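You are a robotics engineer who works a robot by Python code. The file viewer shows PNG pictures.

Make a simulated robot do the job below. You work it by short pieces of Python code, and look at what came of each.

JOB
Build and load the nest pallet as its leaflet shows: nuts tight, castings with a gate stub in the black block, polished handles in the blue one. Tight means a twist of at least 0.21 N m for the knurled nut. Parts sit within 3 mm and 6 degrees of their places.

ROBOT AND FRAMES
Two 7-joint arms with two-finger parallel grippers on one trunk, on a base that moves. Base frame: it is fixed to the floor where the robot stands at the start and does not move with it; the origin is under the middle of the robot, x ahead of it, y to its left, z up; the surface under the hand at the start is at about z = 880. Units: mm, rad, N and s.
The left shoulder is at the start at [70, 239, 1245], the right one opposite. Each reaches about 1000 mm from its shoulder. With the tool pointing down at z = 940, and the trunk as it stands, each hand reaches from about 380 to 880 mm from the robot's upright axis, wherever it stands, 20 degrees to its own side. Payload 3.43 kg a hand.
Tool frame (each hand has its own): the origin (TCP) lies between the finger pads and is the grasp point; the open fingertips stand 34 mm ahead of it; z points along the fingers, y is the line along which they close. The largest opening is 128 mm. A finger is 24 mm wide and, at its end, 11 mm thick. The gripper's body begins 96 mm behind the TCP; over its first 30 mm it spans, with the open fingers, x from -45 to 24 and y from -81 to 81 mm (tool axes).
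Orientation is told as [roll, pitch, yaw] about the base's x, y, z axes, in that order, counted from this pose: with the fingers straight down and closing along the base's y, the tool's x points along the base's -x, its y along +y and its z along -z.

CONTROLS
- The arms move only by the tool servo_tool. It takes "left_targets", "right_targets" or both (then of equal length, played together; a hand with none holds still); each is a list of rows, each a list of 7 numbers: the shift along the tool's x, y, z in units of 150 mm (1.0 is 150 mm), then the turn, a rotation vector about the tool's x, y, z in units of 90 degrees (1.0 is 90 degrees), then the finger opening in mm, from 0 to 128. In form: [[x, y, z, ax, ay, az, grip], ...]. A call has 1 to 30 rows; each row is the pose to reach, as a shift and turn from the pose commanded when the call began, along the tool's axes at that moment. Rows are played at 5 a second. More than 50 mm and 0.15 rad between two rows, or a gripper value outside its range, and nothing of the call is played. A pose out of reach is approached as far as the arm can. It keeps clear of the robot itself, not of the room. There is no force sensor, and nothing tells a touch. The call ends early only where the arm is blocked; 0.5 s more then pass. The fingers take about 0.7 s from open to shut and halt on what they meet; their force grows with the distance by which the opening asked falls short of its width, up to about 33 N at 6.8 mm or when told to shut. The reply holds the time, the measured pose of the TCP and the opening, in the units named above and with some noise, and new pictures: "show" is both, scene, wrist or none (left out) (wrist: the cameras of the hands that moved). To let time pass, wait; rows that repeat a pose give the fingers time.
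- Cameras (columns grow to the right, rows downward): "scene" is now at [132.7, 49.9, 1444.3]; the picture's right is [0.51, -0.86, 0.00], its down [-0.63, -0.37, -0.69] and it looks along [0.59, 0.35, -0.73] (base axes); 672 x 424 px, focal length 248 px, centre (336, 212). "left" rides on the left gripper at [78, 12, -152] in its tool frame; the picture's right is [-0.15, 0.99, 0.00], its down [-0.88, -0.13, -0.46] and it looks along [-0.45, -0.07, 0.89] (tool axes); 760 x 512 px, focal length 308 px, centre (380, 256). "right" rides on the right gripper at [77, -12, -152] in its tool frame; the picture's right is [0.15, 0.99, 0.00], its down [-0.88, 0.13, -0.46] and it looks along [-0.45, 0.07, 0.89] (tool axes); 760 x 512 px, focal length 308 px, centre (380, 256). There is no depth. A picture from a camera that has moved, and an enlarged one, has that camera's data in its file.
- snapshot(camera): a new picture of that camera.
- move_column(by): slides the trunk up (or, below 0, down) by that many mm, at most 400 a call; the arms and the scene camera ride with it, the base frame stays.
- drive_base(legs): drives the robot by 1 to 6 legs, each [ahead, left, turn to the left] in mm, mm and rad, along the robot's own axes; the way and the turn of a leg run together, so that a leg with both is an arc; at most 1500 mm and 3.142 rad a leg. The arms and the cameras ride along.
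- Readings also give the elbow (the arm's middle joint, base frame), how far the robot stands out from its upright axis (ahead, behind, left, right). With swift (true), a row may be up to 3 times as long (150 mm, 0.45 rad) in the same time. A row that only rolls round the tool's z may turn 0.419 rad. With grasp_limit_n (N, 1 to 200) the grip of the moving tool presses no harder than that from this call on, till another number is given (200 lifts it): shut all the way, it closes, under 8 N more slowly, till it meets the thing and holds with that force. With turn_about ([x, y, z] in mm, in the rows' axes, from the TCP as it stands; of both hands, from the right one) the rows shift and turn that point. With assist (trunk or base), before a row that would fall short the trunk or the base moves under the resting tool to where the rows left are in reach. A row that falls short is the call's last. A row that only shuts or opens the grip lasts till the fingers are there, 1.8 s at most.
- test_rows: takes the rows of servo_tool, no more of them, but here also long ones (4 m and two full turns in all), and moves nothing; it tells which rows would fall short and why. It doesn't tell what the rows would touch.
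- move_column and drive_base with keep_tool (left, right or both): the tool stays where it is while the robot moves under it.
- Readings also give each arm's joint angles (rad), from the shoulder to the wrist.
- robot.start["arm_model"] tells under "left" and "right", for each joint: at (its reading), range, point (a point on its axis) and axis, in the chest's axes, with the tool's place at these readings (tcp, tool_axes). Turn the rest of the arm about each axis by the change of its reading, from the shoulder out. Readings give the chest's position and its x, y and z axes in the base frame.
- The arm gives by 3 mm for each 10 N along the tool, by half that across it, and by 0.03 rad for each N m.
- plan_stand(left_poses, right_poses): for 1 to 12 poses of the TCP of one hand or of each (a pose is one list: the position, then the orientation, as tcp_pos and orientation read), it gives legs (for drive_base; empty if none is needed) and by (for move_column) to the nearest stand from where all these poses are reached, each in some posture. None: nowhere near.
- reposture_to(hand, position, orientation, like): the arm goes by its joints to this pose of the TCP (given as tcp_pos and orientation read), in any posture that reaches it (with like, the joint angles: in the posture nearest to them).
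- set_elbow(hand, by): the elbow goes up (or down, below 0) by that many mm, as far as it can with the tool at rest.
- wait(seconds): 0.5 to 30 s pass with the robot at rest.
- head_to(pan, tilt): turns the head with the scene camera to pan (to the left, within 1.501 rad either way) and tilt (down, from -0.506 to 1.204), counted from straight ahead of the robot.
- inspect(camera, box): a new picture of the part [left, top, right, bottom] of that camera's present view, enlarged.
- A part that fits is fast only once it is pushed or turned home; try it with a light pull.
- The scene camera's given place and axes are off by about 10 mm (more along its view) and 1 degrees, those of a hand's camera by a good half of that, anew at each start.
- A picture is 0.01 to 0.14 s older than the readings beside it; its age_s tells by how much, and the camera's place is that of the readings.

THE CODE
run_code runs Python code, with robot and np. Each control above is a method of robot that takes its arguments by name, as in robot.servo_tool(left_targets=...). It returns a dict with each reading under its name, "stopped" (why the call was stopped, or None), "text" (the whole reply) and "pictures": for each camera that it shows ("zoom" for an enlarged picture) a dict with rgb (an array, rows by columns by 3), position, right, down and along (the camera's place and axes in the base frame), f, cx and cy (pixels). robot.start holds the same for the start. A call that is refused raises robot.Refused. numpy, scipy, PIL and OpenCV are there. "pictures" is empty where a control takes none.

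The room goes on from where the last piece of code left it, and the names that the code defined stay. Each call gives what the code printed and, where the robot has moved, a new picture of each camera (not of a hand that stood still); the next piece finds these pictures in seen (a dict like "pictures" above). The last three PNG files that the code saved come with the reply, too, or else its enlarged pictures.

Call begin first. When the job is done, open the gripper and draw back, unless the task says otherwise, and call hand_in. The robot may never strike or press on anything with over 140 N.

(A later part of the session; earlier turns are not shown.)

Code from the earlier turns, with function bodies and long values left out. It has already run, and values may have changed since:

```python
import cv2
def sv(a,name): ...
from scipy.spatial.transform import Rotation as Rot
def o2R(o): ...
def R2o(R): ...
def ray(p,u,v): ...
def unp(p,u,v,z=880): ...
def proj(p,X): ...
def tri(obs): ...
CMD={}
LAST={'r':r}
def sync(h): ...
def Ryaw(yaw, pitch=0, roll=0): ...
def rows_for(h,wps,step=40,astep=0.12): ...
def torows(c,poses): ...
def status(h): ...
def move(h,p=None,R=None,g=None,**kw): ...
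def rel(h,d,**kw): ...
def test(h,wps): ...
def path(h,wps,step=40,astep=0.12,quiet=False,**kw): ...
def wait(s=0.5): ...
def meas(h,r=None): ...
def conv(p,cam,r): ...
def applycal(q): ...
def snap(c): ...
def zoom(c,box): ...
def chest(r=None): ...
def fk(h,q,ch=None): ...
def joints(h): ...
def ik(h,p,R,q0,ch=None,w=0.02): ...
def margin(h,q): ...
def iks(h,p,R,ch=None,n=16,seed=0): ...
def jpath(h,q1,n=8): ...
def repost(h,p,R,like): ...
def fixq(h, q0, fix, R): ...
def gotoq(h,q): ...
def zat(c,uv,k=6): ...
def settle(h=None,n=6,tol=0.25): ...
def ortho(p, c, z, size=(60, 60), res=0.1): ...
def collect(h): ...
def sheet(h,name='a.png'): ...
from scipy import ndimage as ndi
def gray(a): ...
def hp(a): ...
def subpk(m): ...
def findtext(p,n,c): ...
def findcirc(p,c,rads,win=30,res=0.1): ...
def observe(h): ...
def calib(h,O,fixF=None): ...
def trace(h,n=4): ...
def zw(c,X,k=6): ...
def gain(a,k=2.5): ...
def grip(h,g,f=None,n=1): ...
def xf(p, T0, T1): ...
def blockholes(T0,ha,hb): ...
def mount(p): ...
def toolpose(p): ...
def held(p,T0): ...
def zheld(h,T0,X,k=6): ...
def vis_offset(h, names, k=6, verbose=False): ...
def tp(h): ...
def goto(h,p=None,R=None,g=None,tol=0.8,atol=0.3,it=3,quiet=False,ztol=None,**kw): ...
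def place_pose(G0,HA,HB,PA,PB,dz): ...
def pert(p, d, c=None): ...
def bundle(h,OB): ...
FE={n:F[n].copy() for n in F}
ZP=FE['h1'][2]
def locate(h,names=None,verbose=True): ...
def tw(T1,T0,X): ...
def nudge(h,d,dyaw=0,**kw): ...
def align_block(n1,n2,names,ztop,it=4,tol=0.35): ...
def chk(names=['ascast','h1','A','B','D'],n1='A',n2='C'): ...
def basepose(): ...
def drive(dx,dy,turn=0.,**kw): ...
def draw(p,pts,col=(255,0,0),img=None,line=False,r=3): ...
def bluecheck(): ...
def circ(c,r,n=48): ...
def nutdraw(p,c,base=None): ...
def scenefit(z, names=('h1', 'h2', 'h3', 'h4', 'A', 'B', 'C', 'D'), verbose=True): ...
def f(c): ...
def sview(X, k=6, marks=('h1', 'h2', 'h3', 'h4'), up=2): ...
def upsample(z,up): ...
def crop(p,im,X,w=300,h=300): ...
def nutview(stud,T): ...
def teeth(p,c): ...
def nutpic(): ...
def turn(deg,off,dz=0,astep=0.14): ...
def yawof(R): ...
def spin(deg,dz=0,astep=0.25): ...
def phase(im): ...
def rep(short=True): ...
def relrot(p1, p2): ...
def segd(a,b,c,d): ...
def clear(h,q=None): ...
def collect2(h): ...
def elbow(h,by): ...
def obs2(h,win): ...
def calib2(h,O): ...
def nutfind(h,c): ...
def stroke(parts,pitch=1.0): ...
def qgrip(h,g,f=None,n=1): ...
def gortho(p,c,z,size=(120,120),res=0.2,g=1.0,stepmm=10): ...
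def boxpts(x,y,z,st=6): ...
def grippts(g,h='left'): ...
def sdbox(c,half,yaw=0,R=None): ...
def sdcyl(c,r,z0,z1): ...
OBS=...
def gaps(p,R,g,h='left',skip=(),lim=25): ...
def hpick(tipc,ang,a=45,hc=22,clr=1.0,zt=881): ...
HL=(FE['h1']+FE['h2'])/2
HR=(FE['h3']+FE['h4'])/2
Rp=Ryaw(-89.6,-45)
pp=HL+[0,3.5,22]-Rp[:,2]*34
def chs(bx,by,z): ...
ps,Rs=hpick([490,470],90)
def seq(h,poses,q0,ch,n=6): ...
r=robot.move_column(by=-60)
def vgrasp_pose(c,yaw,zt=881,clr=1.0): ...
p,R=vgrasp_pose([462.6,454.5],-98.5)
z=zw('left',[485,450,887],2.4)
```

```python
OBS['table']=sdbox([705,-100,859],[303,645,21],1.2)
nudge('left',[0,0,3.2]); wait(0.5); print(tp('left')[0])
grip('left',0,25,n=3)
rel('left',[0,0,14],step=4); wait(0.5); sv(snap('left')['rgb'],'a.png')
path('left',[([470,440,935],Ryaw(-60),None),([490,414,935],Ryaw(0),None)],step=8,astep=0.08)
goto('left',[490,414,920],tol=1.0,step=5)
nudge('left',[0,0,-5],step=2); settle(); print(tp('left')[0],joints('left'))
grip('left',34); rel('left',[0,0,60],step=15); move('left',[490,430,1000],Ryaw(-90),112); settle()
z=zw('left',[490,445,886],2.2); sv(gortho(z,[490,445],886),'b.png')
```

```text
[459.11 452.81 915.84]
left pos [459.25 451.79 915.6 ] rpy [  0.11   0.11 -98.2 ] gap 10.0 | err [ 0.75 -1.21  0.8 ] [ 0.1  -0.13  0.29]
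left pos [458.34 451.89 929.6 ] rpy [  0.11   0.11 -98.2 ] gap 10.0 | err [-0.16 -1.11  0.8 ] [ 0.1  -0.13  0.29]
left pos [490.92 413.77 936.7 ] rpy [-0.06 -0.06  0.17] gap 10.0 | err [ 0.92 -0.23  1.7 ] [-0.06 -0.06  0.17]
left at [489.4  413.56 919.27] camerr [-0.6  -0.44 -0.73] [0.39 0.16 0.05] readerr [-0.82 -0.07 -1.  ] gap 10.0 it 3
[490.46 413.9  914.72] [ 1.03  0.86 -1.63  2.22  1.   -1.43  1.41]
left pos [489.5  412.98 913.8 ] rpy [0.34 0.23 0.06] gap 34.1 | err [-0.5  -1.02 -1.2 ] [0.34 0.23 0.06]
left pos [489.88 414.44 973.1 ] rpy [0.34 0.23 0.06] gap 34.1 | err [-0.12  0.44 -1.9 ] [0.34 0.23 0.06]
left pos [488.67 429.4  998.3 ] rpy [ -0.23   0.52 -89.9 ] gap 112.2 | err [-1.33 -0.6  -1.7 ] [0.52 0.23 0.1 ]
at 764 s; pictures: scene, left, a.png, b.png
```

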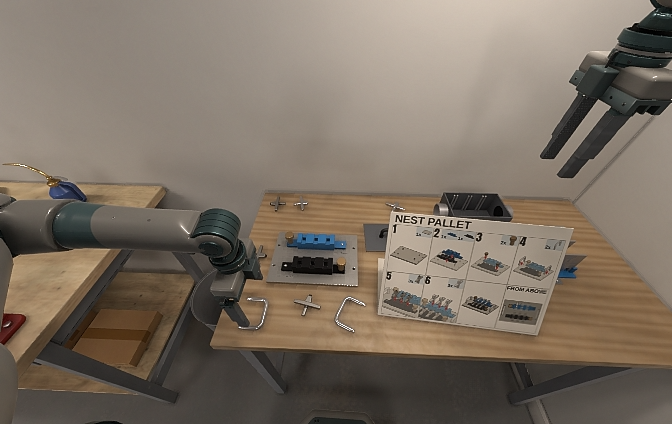

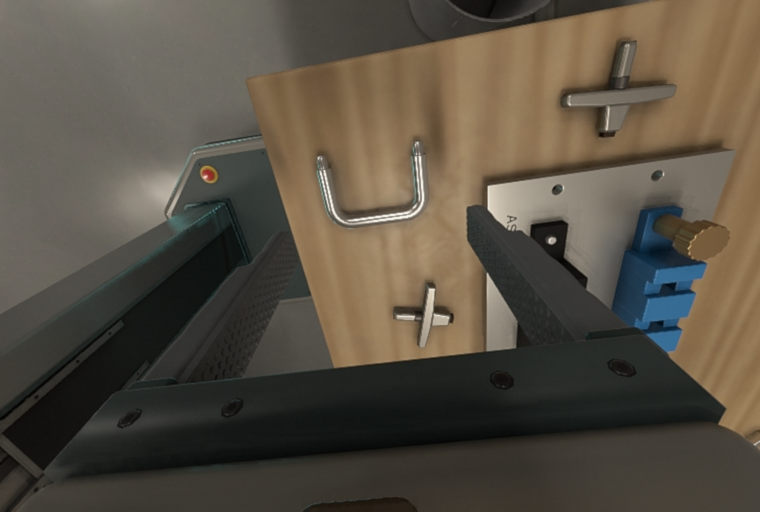

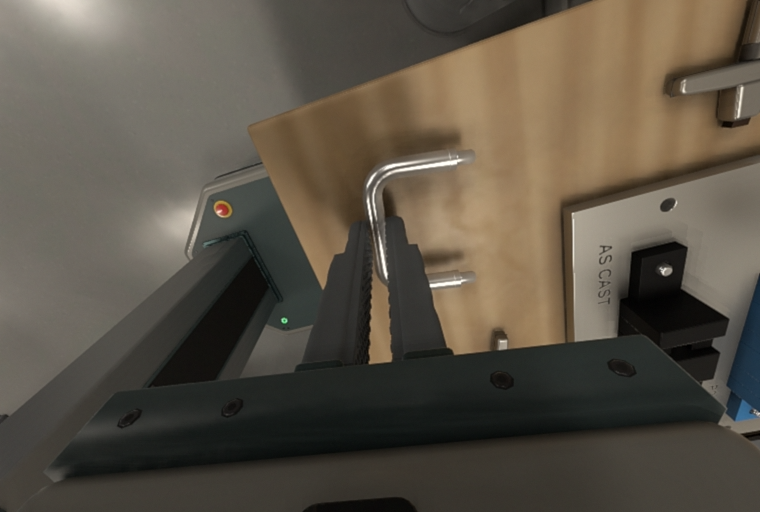

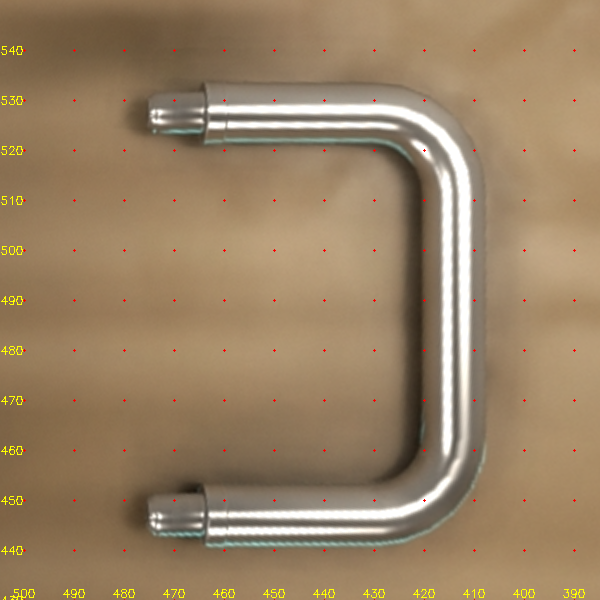

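```python
ps,Rs=hpick([487.15,475],90,45,17.5,0.5,880); print(ps,gaps(ps,Rs,112,lim=30))
elbow('left',120)
move('left',ps+[0,0,60],Rs); print(joints('left'))
goto('left',ps+[0,0,12],tol=0.8,step=10); print(joints('left'))
z=zw('left',[487,445,886],2.0); o1=gortho(z,[490,445],886)
goto('left',ps+[0,0,1.5],tol=0.7,step=4)
z=zw('left',[487,445,886],2.0); sv(np.hstack([o1,gortho(z,[490,445],886)]),'a.png')
```

```text
[487.15 422.46 913.03] [(0.5, 'tip', 'table'), (13.9, 'finger', 'table'), (18.9, 'finger', 'plate'), (27.9, 'tip', 'plate')]
elbow [ 465.9   712.99 1421.5 ] [ 1.78  0.77 -2.35  2.35  1.21 -1.03  0.05] {'upper': 641, 'fore': 392, 'hand': 381, 'cam': 468}
left pos [485.63 425.35 973.4 ] rpy [  0.34  45.21 -89.73] gap 112.2 | err [-1.52  2.89  0.37] [ 0.21 -0.24  0.03]
[ 1.54  0.26 -2.3   2.1   1.41 -1.71  0.36]
left at [486.76 421.19 924.51] camerr [-0.39 -1.27 -0.52] [-0.09 -0.07 -0.03] readerr [ 0.08 -1.12  0.47] gap 112.2 it 3
[ 1.45  0.24 -2.33  2.    1.34 -1.68  0.34]
left at [487.38 421.98 914.98] camerr [ 0.23 -0.48  0.45] [-0.18  0.14  0.04] readerr [ 0.53 -1.38  0.37] gap 112.2 it 2
at 777 s; pictures: scene, left, a.png
```

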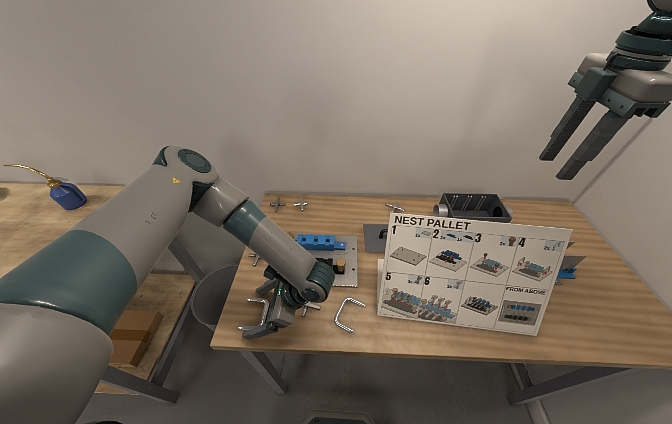

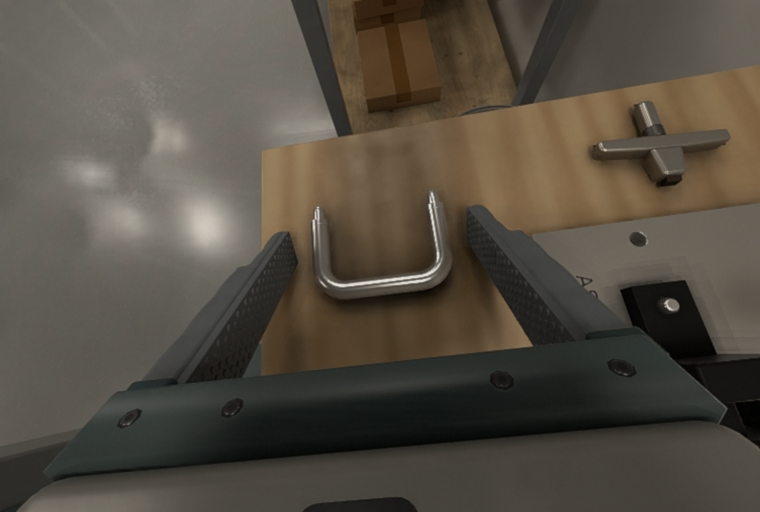

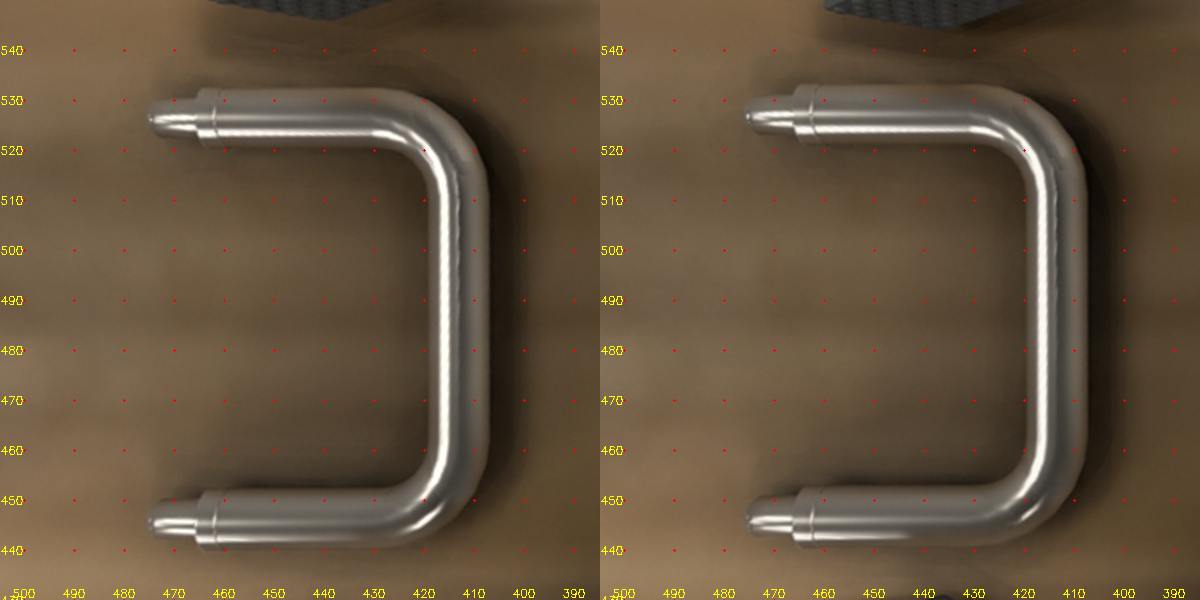

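```python
nudge('left',[0,0.4,-2.2]); settle(); print(tp('left')[0],meas('left')[0])
grip('left',0,200,n=3)
G0=tp('left'); print(G0[0],np.degrees(R2o(G0[1])))
za=zheld('left',G0,[487,445,886],3.2)
rel('left',[0,0,15],step=4); wait(1)
zb=zheld('left',G0,[487,445,886],3.2)
sv(np.hstack([gortho(za,[487,445],886,(104,84),0.125),gortho(zb,[487,445],886,(104,84),0.125)]),'a.png')
```

```text
[489.43 421.88 913.56] [488.75 420.51 912.5 ]
left pos [488.88 420.57 912.5 ] rpy [ -0.29  45.03 -90.01] gap 89.8 | err [ 1.73 -2.29  0.17] [0.03 0.2  0.19]
[489.39 421.71 912.67] [ -0.25  45.02 -90.09]
left pos [488.05 420.01 929.7 ] rpy [ -0.23  44.98 -90.18] gap 89.8 | err [ 0.9  -2.85  2.37] [-0.02  0.16 -0.02]
at 782 s; pictures: scene, left, a.png
```

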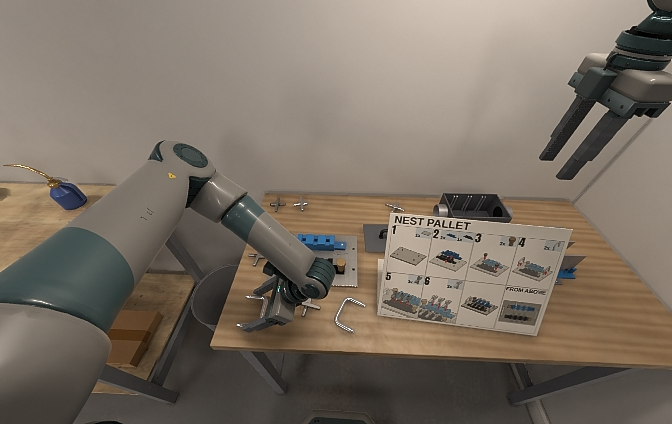

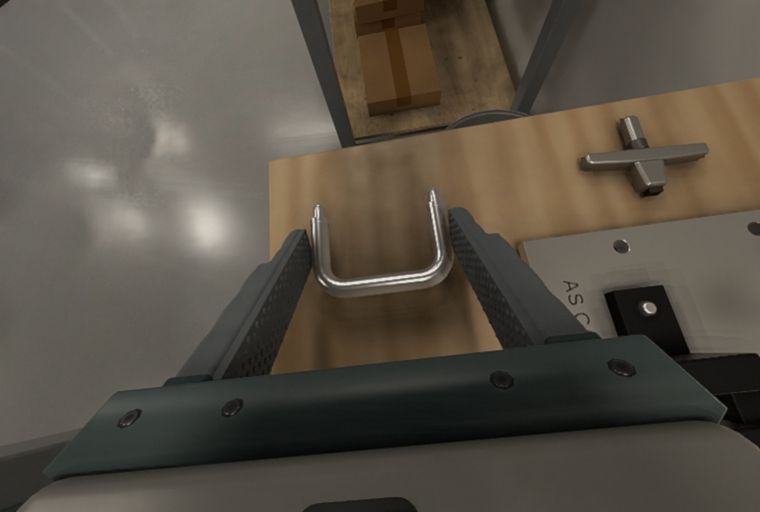

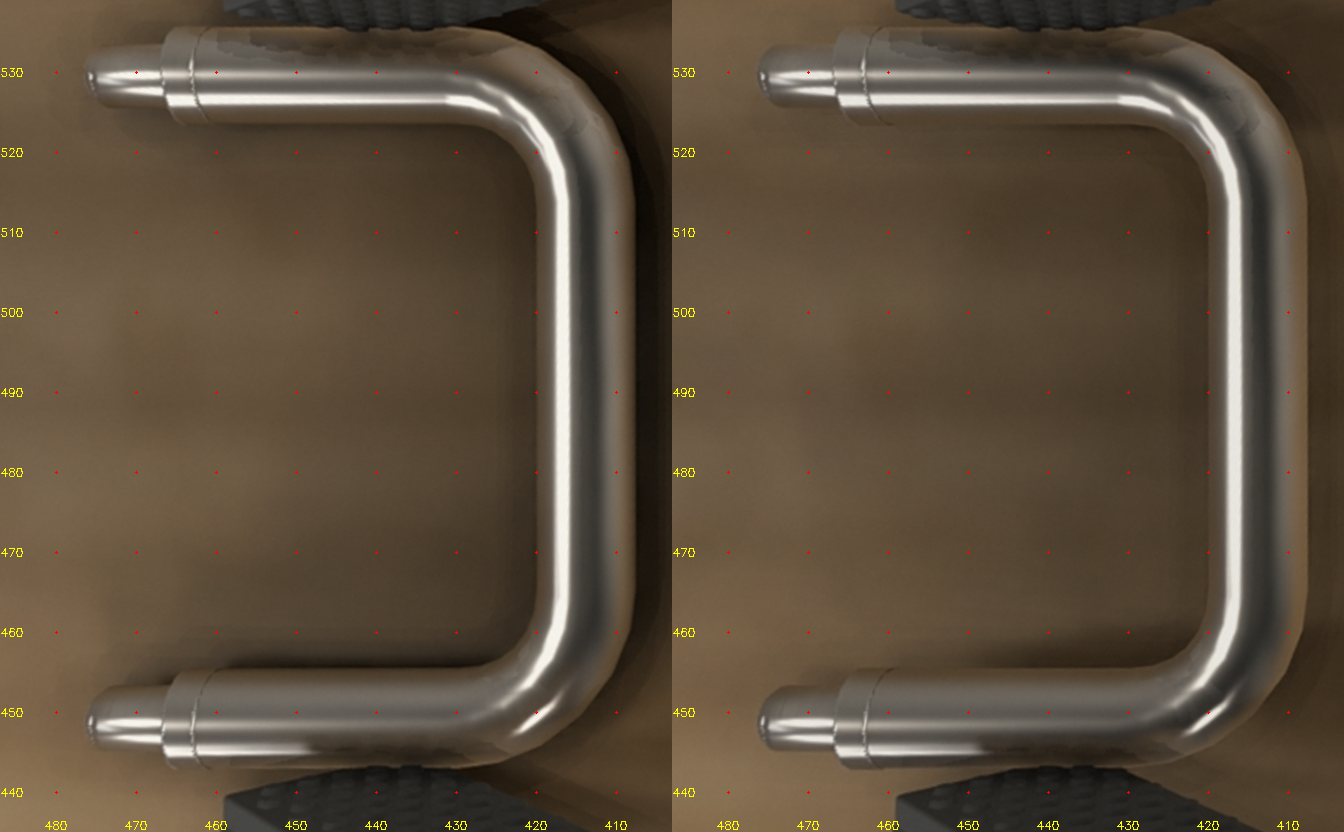

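```python
PF=np.array([529.55,475.3,886.]); PN=np.array([449.3,475.3,886.])
def upright_pose(G0,PN,PF,TN,TF,ztip):
    M=Rot.from_euler('x',-90,degrees=True).as_matrix()
    d=M@(PF-PN); t=TF-TN
    M=Rot.from_euler('z',np.arctan2(t[1],t[0])-np.arctan2(d[1],d[0])).as_matrix()@M
    c=(TN+TF)/2; c=np.array([c[0],c[1],ztip]); return c+M@(G0[0]-(PN+PF)/2),M@G0[1]
ph_,Rh=upright_pose(G0,PN,PF,FE['h1'],FE['h2'],ZP+4); print(ph_,np.degrees(R2o(Rh)),gaps(ph_-[0,0,15],Rh,104))
path('left',[([490,423,1000],None,None)],step=12)
path('left',[([520,450,1020],Rh,None)],step=12,astep=0.08); print(joints('left'))
path('left',[([ph_[0],ph_[1]+25,1020],None,None),(ph_+[0,15,40],None,None),(ph_+[0,0,15],None,None)],step=12); settle(); print(joints('left'))
zc=zheld('left',G0,[487,445,886],3.2); sv(gortho(zc,[487,445],886,(104,84),0.125),'a.png')
T=locate('left'); print(tw(T,G0,PN)-FE['h1'],tw(T,G0,PF)-FE['h2'])
```

```text
[678.87 447.43 951.92] [ -0.12 -44.98 -89.67] [(9.8, 'tip', 'plate'), (20.4, 'tip', 'nutB'), (24.3, 'tip', 'table'), (24.9, 'tip', 'c3'), (25.0, 'tip', 'earsB')]
left pos [ 491.44  419.4  1000.2 ] rpy [ -0.34  45.15 -90.18] gap 89.8 | err [ 1.44 -3.6   0.2 ] [0.15 0.24 0.06]
left pos [ 519.97  448.87 1022.5 ] rpy [ -0.06 -45.15 -89.84] gap 89.8 | err [-0.03 -1.13  2.5 ] [-0.17 -0.05 -0.12]
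[ 1.43  1.26 -1.96  2.07  2.09 -0.65 -1.24]
left pos [678.96 445.32 968.  ] rpy [ -0.06 -45.15 -89.84] gap 89.8 | err [ 0.09 -2.12  1.08] [-0.17 -0.05 -0.12]
[ 1.31  0.94 -1.82  1.5   2.35 -0.82 -1.52]
 ascast[-0.5 -1.3]0.78 pol[ 0.4 -2.5]0.69X h1[-0.6 -1.6]0.78 h2[ 0.1 -1.6]0.74 h3[ 8.4 -7.2]0.26X h4[ 2.3 -0.2]0.23X A[ 1.7 -1.4]0.24X B[-4.4  2.8]0.14X C[0.6 2.8]0.10X D[-3.1 -0.2]0.25X 
  corr [-0.17 -0.3   0.76] [-0.   -0.02 -0.01] res [ 0.  -0.2 -0.1  0.1  0.1  0. ]
[ 1.27 -2.81 20.75] [ 1.16 -3.02 20.78]
at 794 s; pictures: scene, left, a.png
```

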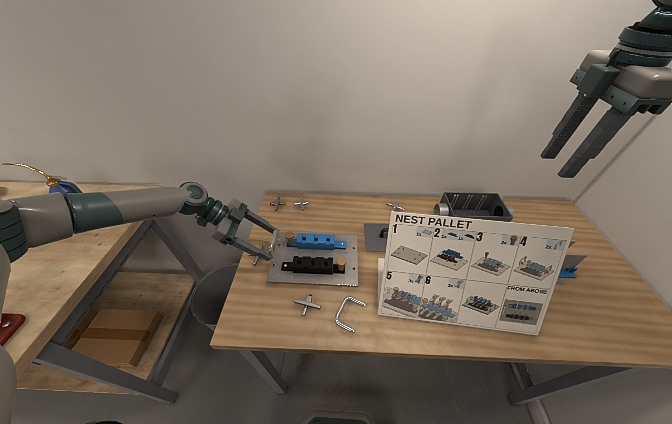

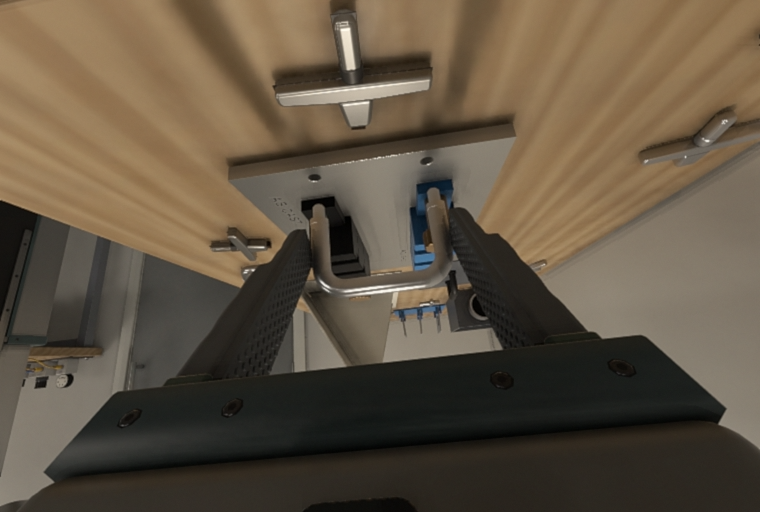

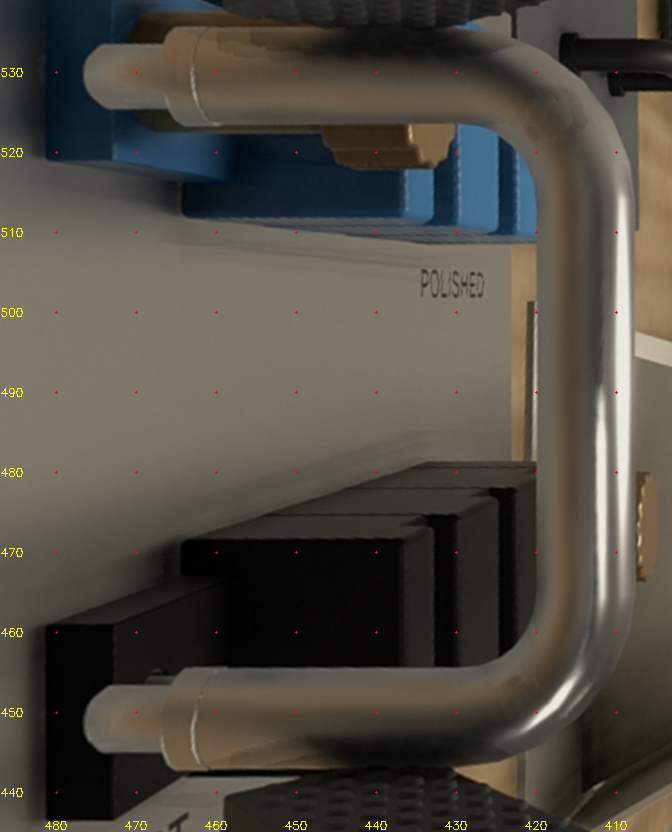

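```python
def align2(n1,n2,names,zt,it=5,tol=0.6):
    for i in range(it):
        settle(); T=locate('left',names,verbose=False); a=tw(T,G0,PN)-FE[n1]; b=tw(T,G0,PF)-FE[n2]; print('err',a,b,'gap',LAST['r']['left_finger_gap'])
        if max(np.linalg.norm(a[:2]),np.linalg.norm(b[:2]))<tol and abs((a[2]+b[2])/2-zt)<1.2: break
        if i<it-1: nudge('left',np.r_[-(a+b)[:2]/2*0.85,zt-(a[2]+b[2])/2],-np.degrees((b[1]-a[1])/80)*0.8,step=5)
    return T
def pinview(T,n1,n2):
    z=sview((FE[n1]+FE[n2])/2+[0,0,10],marks=(),up=3); im=gain(z['rgb'],1.4)
    for P_,n in ((PN,n1),(PF,n2)):
        t=tw(T,G0,P_); im=draw(z,circ(t,3.5),(0,255,0),im,line=True); im=draw(z,circ(FE[n],4.9),(255,0,0),im,line=True)
    a=[crop(z,im,FE[n]+[0,0,5],380,400) for n in (n1,n2)]
    b=[]
    for n in (n1,n2):
        zz=zw('left',FE[n]+[0,0,4],6); b.append(zz['rgb'][56:456,190:570][::-1,::-1])
    return np.hstack(a+b)
T=align2('h1','h2',['h1','h2','ascast'],4)
sv(pinview(T,'h1','h2'),'a.png')
```

```text
err [ 1.3  -2.76 20.77] [ 1.18 -2.97 20.8 ] gap 89.8
err [-0.12 -0.39  4.05] [-0.24 -0.59  4.14] gap 89.8
err [0.   0.56 4.08] [-0.12  1.01  4.09] gap 89.8
err [-0.01  0.07  4.  ] [-0.13  0.01  4.09] gap 89.8
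scene shift []
at 799 s; pictures: scene, left, a.png
```

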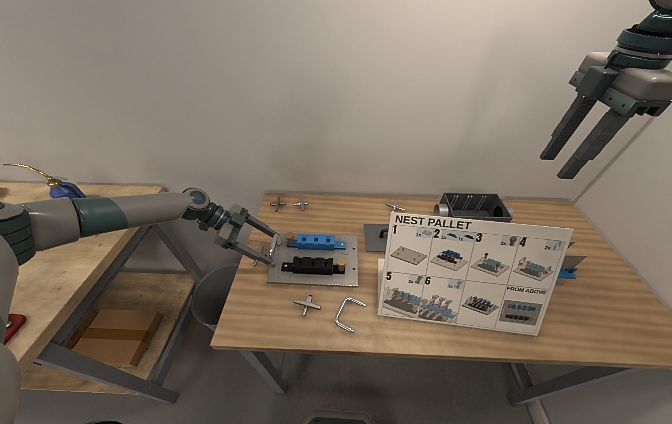

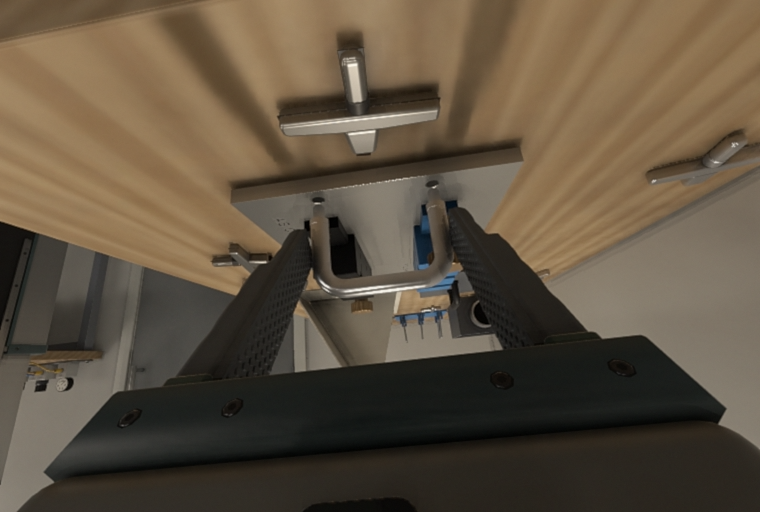

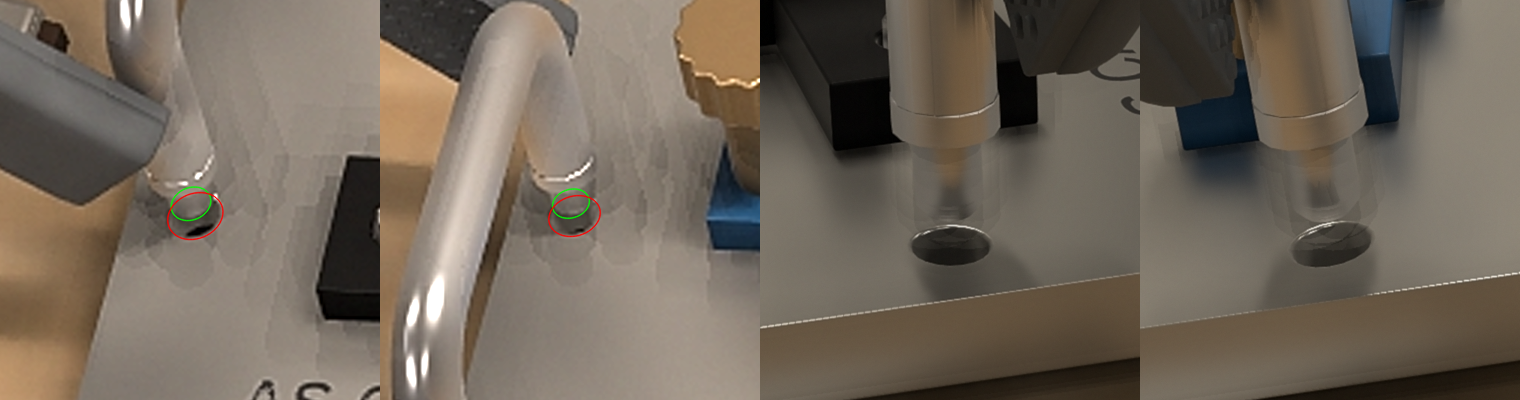

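```python
ims=[]
for dz in (6,2.5,2.5):
    nudge('left',[0,0,-dz],step=1.5); settle(); T=tp('left'); print(tw(T,G0,PN)-FE['h1'],CMD['left'][0],T[0],meas('left')[0]); ims.append(pinview(T,'h1','h2'))
sv(np.vstack([ims[0],ims[-1]]),'a.png'); zc=zheld('left',G0,[487,445,886],3.2); sv(gortho(zc,[487,445],886,(104,84),0.125),'b.png')
```

```text
[-0.62  0.81 -2.  ] [678.02 449.62 943.96] [678.01 448.58 945.87] [678.01 447.53 946.1 ]
scene shift []
[-1.19  0.24 -6.13] [678.02 449.62 941.46] [677.17 448.1  941.9 ] [677.79 448.77 942.3 ]
scene shift []
[-0.47  2.31 -7.96] [678.02 449.62 938.96] [678.08 450.04 940.  ] [677.7  447.22 938.5 ]
scene shift []
at 804 s; pictures: scene, left, a.png, b.png
```

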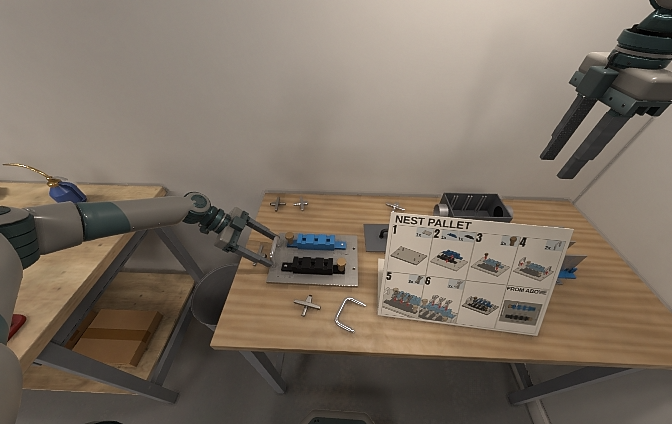

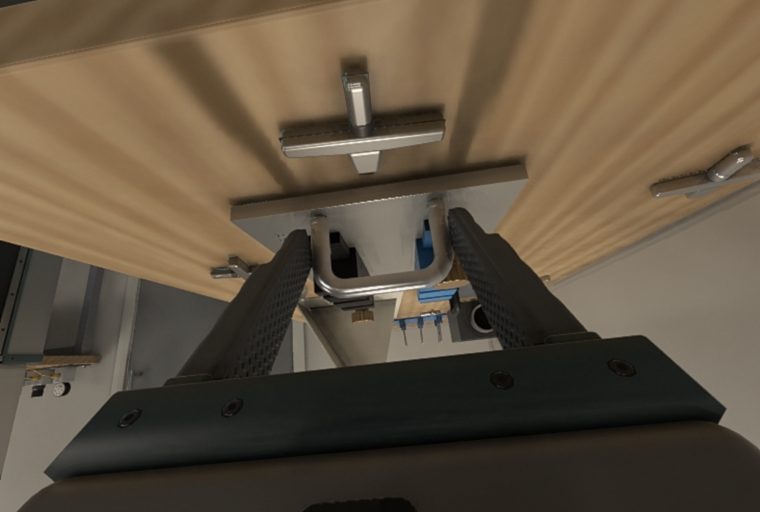

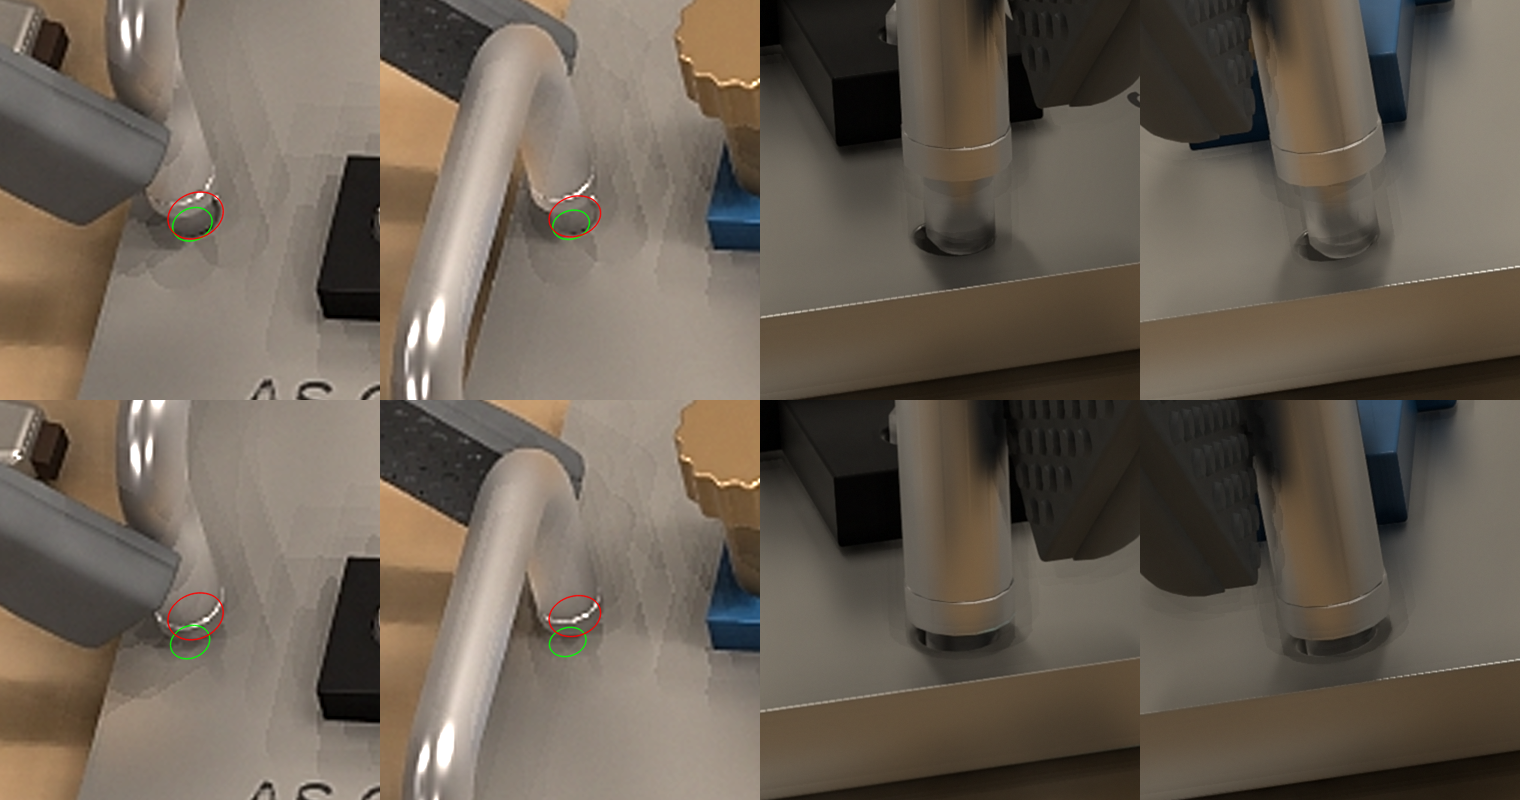

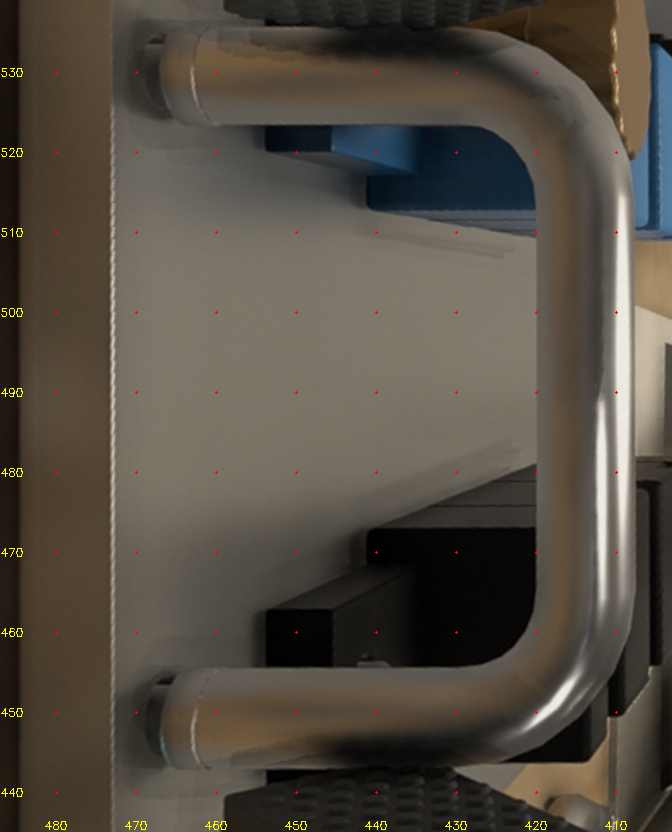

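```python
qgrip('left',112); wait(1.0); T=tp('left'); i1=pinview(T,'h1','h2'); sv(i1,'a.png')
rel('left',[0,25,45],step=10)
move('left',[HL[0],HL[1]+4,1030],Ryaw(-89.6,-8),step=20); settle(); print(joints('left'))
z=zw('left',HL+[0,0,30],3); 
def vortho(p,c,size=(70,110),res=0.15,ax=0.42):
    # view of the vertical plane through c, running along X; X to the right, z up
    nz,nx=int(size[0]/res),int(size[1]/res); e=np.array([np.cos(np.radians(ax)),np.sin(np.radians(ax)),0])
    G=np.array(c,float)+((np.arange(nx)-(nx-1)/2)*res)[None,:,None]*e-((np.arange(nz)-(nz-1)/2)*res)[:,None,None]*np.array([0,0,1.])
    uv=proj(p,G.reshape(-1,3)).reshape(nz,nx,2).astype(np.float32); return cv2.remap(p['rgb'],uv[...,0]-.5,uv[...,1]-.5,cv2.INTER_CUBIC)
sv(np.hstack([z['rgb'],cv2.copyMakeBorder(vortho(z,HL+[0,0,25]),23,23,0,0,cv2.BORDER_CONSTANT)]),'b.png')
```

```text
scene shift []
left pos [677.92 472.77 985.  ] rpy [  0.06 -45.09 -89.67] gap 111.9 | err [-0.1  -1.85  1.04] [-0.11 -0.13  0.15]
left pos [ 679.72  423.02 1033.4 ] rpy [ -0.06  -8.14 -89.67] gap 111.9 | err [ 0.62 -1.75  3.4 ] [-0.14  0.06 -0.08]
[ 1.77  0.71 -2.17  1.77  1.73 -0.97 -0.62]
at 811 s; pictures: scene, left, a.png, b.png
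```

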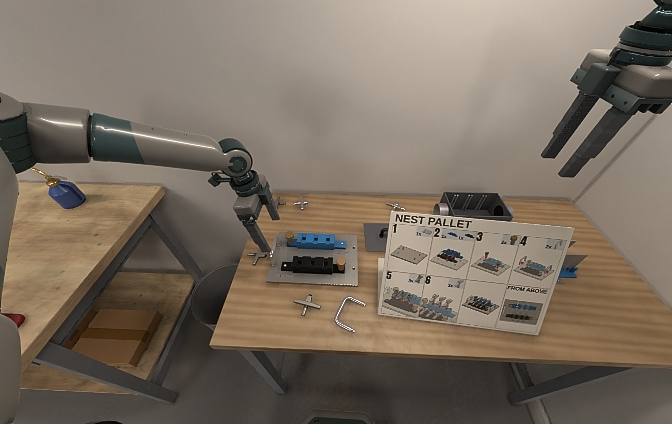

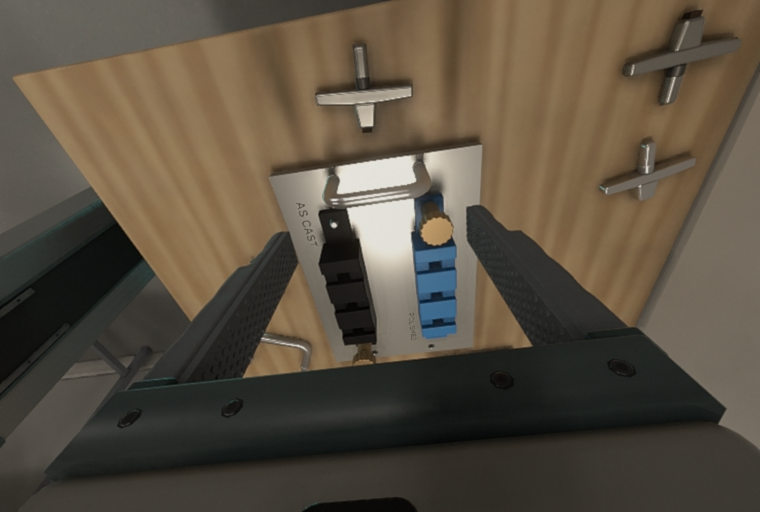

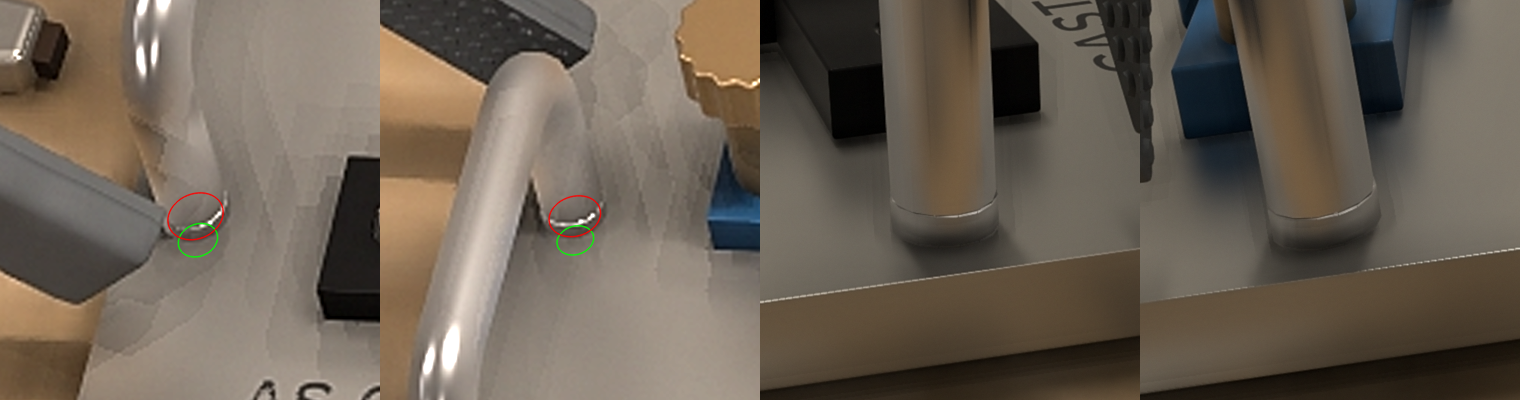

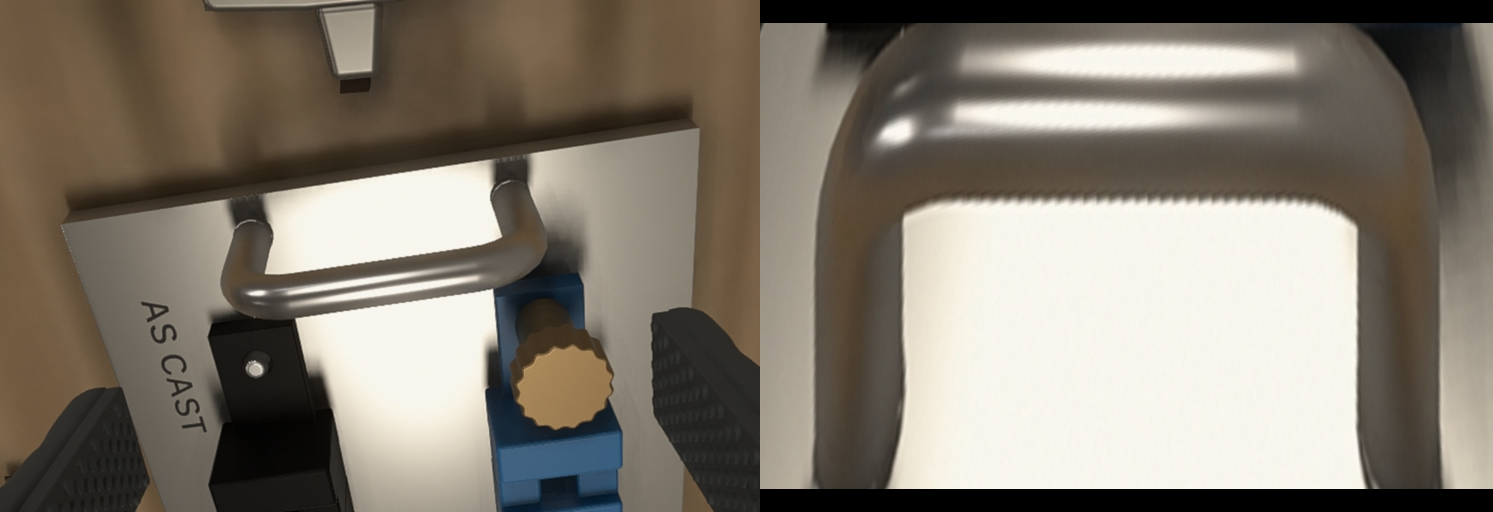

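```python
Rv=Ryaw(-89.6,-10)
pv=HL+[0,-1,12]-Rv[:,2]*34; pr=pv+(HR-HL); print(pv,gaps(pv,Rv,106)); print(pr,gaps(pr,Rv,106,lim=45)); print(gaps(pr+[0,0,70],Rv,106,lim=45))
goto('left',pv+[0,0,50],Rv,106,tol=0.8,step=15)
goto('left',pv,tol=0.7,step=8)
T0=locate('left')
grip('left',0,200,n=3)
G0=locate('left'); print(G0[0],np.degrees(R2o(G0[1])))
za=zheld('left',G0,HL+[0,0,20],3.2)
for dz in (3,6,8):
    rel('left',[0,0,dz],step=2)
zb=zheld('left',G0,HL+[0,0,20],3.2)
sv(np.hstack([za['rgb'],zb['rgb']]),'a.png')
```

```text
[679.06 425.67 939.81] [(9.7, 'tip', 'plate'), (13.8, 'tip', 'nutB'), (14.6, 'tip', 'earsK'), (14.7, 'tip', 'earsB'), (16.3, 'finger', 'nutB'), (24.2, 'tip', 'table')]
[680.74 168.69 939.81] [(7.6, 'finger', 'nutC'), (9.7, 'tip', 'plate'), (12.5, 'tip', 'nutC'), (15.7, 'tip', 'earsB'), (15.8, 'tip', 'earsK'), (19.5, 'finger', 'earsB'), (19.6, 'finger', 'earsK'), (24.2, 'tip', 'table'), (29.3, 'finger', 'plate'), (34.3, 'tip', 'lid'), (36.9, 'finger', 'lid'), (38.4, 'wrist', 'leaflet'), (43.8, 'finger', 'table')]
[(31.1, 'tip', 'nutC')]
left at [680.77 425.55 989.81] camerr [ 1.71 -0.12 -0.  ] [ 0.   -0.05  0.19] readerr [0.32 0.42 0.49] gap 105.8 it 3
left at [681.72 425.61 938.69] camerr [ 2.65 -0.06 -1.12] [ 0.07 -0.07  0.18] readerr [ 2.85 -0.22  0.09] gap 105.8 it 3
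 ascast[-0.9 -1.5]0.40X pol[-10.4 -12. ]0.07X h1[-2.7 -1.2]0.36X h2[-2.7 -4.1]0.29X A[-0.5 -0.8]0.71 B[-2.3  1.2]0.23X 
  corr [-0.26 -0.28  0.47] [-0.01  0.01 -0.  ] res [-0.  0.]
left pos [679.63 426.22 939.4 ] rpy [ -0.46 -10.37 -89.44] gap 90.0 | err [ 0.57  0.54 -0.41] [-0.37  0.45  0.08]
 ascast[  7.5 -10.1]0.10X pol[ 7.1 -9.5]0.06X h1[-2.4 -7.2]0.33X h2[-1.  -8.4]0.38X A[-0.1  1.6]0.71 B[1.9 5.8]0.24X D[-4.4  5.5]0.09X 
  corr [-0.29  0.81 -0.73] [ 0.02  0.   -0.01] res [-0. -0.]
[680.29 425.89 939.1 ] [ -0.35 -10.3  -89.4 ]
left pos [678.52 424.8  941.9 ] rpy [ -0.34 -10.43 -89.32] gap 90.0 | err [-0.54 -0.88 -0.91] [-0.43  0.33  0.21]
left pos [678.53 426.06 948.3 ] rpy [ -0.29 -10.54 -89.32] gap 90.0 | err [-0.54  0.39 -0.51] [-0.55  0.28  0.22]
left pos [681.75 425.3  955.8 ] rpy [ -0.29 -10.43 -89.32] gap 90.0 | err [ 2.69 -0.38 -1.01] [-0.43  0.28  0.23]
at 827 s; pictures: scene, left, a.png
```

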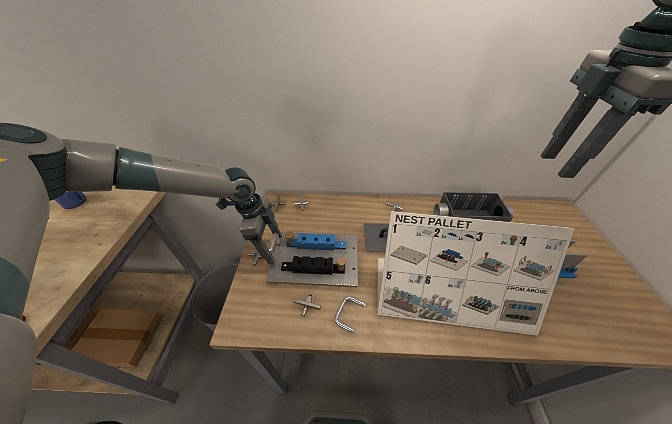

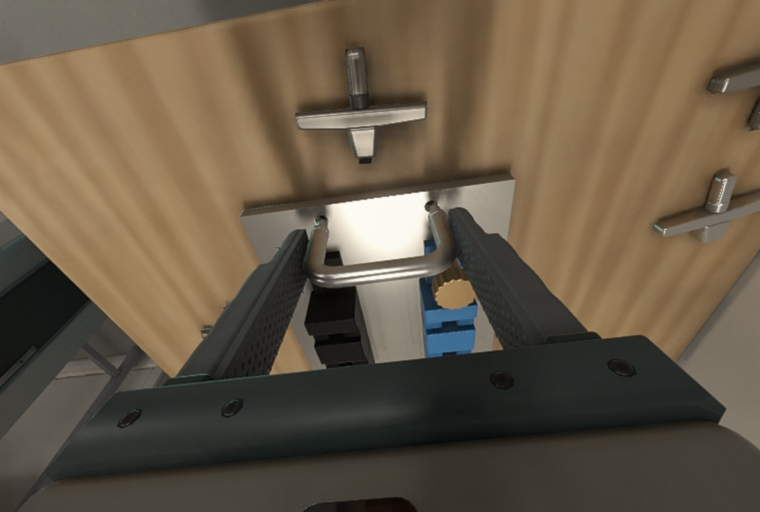

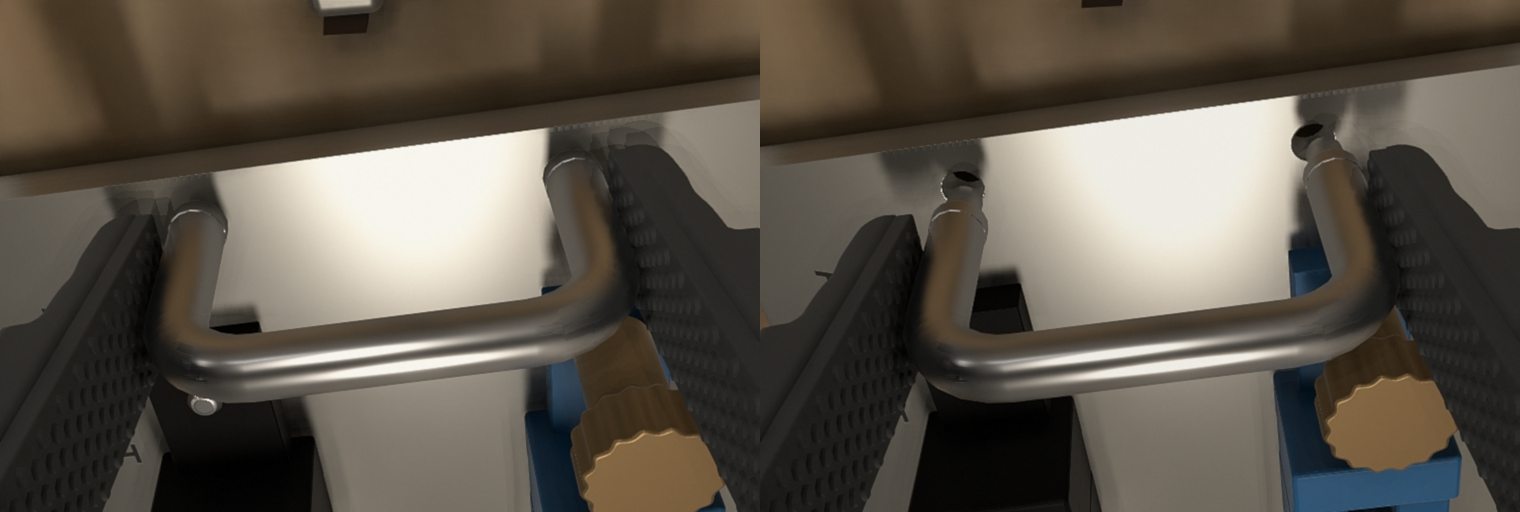

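```python
from scipy.optimize import minimize
def handle_center():
    # handle frame: x along the crossbar, z up from the shoulder; returns points, tangents, radii
    P=[];Tn=[];Rr=[]
    for s in (-1,1):
        for z in np.arange(1,32,1.5): P.append([s*40.12,0,z]);Tn.append([0,0,1]);Rr.append(6.0)
        for z in np.arange(-9,-5,1.): P.append([s*40.12,0,z]);Tn.append([0,0,1]);Rr.append(4.0)
    for x in np.arange(-22,22.1,1.5): P.append([x,0,50]);Tn.append([1,0,0]);Rr.append(6.0)
    return np.array(P),np.array(Tn,float),np.array(Rr)
HC=handle_center()
def sil_handle(o,M,cam):
    P=HC[0]@M.T+o; Tn=HC[1]@M.T; v=P-cam; d=np.linalg.norm(v,axis=1)[:,None]; n=np.cross(Tn,v); n/=np.linalg.norm(n,axis=1)[:,None]
    return np.vstack([P+n*HC[2][:,None],P-n*HC[2][:,None]]),np.vstack([n,-n])
def ring(o,M,x,z,r,n=32):
    t=np.linspace(0,2*np.pi,n+1); return np.stack([x+r*np.cos(t),r*np.sin(t),np.full(n+1,z)],1)@M.T+o
def drawhandle(p,o,M):
    S_,_=sil_handle(o,M,p['position']); im=draw(p,S_,r=1,img=gain(p['rgb'],1.3))
    for s in (-1,1):
        im=draw(p,ring(o,M,s*40.12,4,6.1),(0,255,0),im,line=True); im=draw(p,ring(o,M,s*40.12,-10,3.8),(0,255,255),im,line=True)
    return im
def edgefit(p,silf,o,M,prior=(2,2,2,1.5,1.5,1.5),sig=(3,1.2)):
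    L=np.log(p['rgb'].astype(np.float32)+10); x=np.zeros(6)
    for sg in sig:
        g=cv2.GaussianBlur(L,(0,0),sg); gx=cv2.Sobel(g,cv2.CV_32F,1,0)*sg; gy=cv2.Sobel(g,cv2.CV_32F,0,1)*sg
        def cost(x):
            Mx=Rot.from_rotvec(np.radians(x[3:])).as_matrix()@M; P,N=silf(o+x[:3],Mx,p['position'])
            uv=proj(p,P); n=proj(p,P+N*0.1)-uv; n/=np.linalg.norm(n,axis=1)[:,None]; c=[uv[:,1]-.5,uv[:,0]-.5]; e=0
            for k in range(3): e=e+(ndi.map_coordinates(gx[...,k],c,order=1)*n[:,0]+ndi.map_coordinates(gy[...,k],c,order=1)*n[:,1])**2
            e=np.sqrt(e); return -np.mean(e/(e+0.5))+0.004*np.sum((x/np.array(prior))**2)
        best=None
        for k in range(4):
            x0=x+(np.random.default_rng(k).normal(size=6)*0.5*(k>0)*(sg>2))
            r=minimize(cost,x0,method='Nelder-Mead',options=dict(initial_simplex=np.vstack([x0,x0+np.eye(6)*(0.6 if sg>2 else 0.25)]),xatol=0.02,fatol=1e-5,maxfev=700))
            if best is None or r.fun<best.fun: best=r
            if sg<2: break
        x=best.x
    print('fit',x,round(-best.fun,3)); return o+x[:3],Rot.from_rotvec(np.radians(x[3:])).as_matrix()@M
Mh=Rot.from_euler('z',0.42,degrees=True).as_matrix()
rel('left',[0,0,45],step=8); settle()
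zb=zheld('left',G0,HL+[0,0,20],4.2)
o1,M1=edgefit(zb,sil_handle,HL.copy(),Mh,prior=(1.5,1.5,1.5,1,0.5,0.7))
sv(np.hstack([drawhandle(zb,HL,Mh),drawhandle(zb,o1,M1)]),'a.png')
```

```text
left pos [ 680.36  424.92 1001.3 ] rpy [ -0.23 -10.37 -89.32] gap 90.0 | err [ 1.3  -0.75 -0.51] [-0.37  0.22  0.24]
fit [ 1.1   1.09 -0.13  0.52  0.35 -0.17] 0.774
at 829 s; pictures: scene, left, a.png
```

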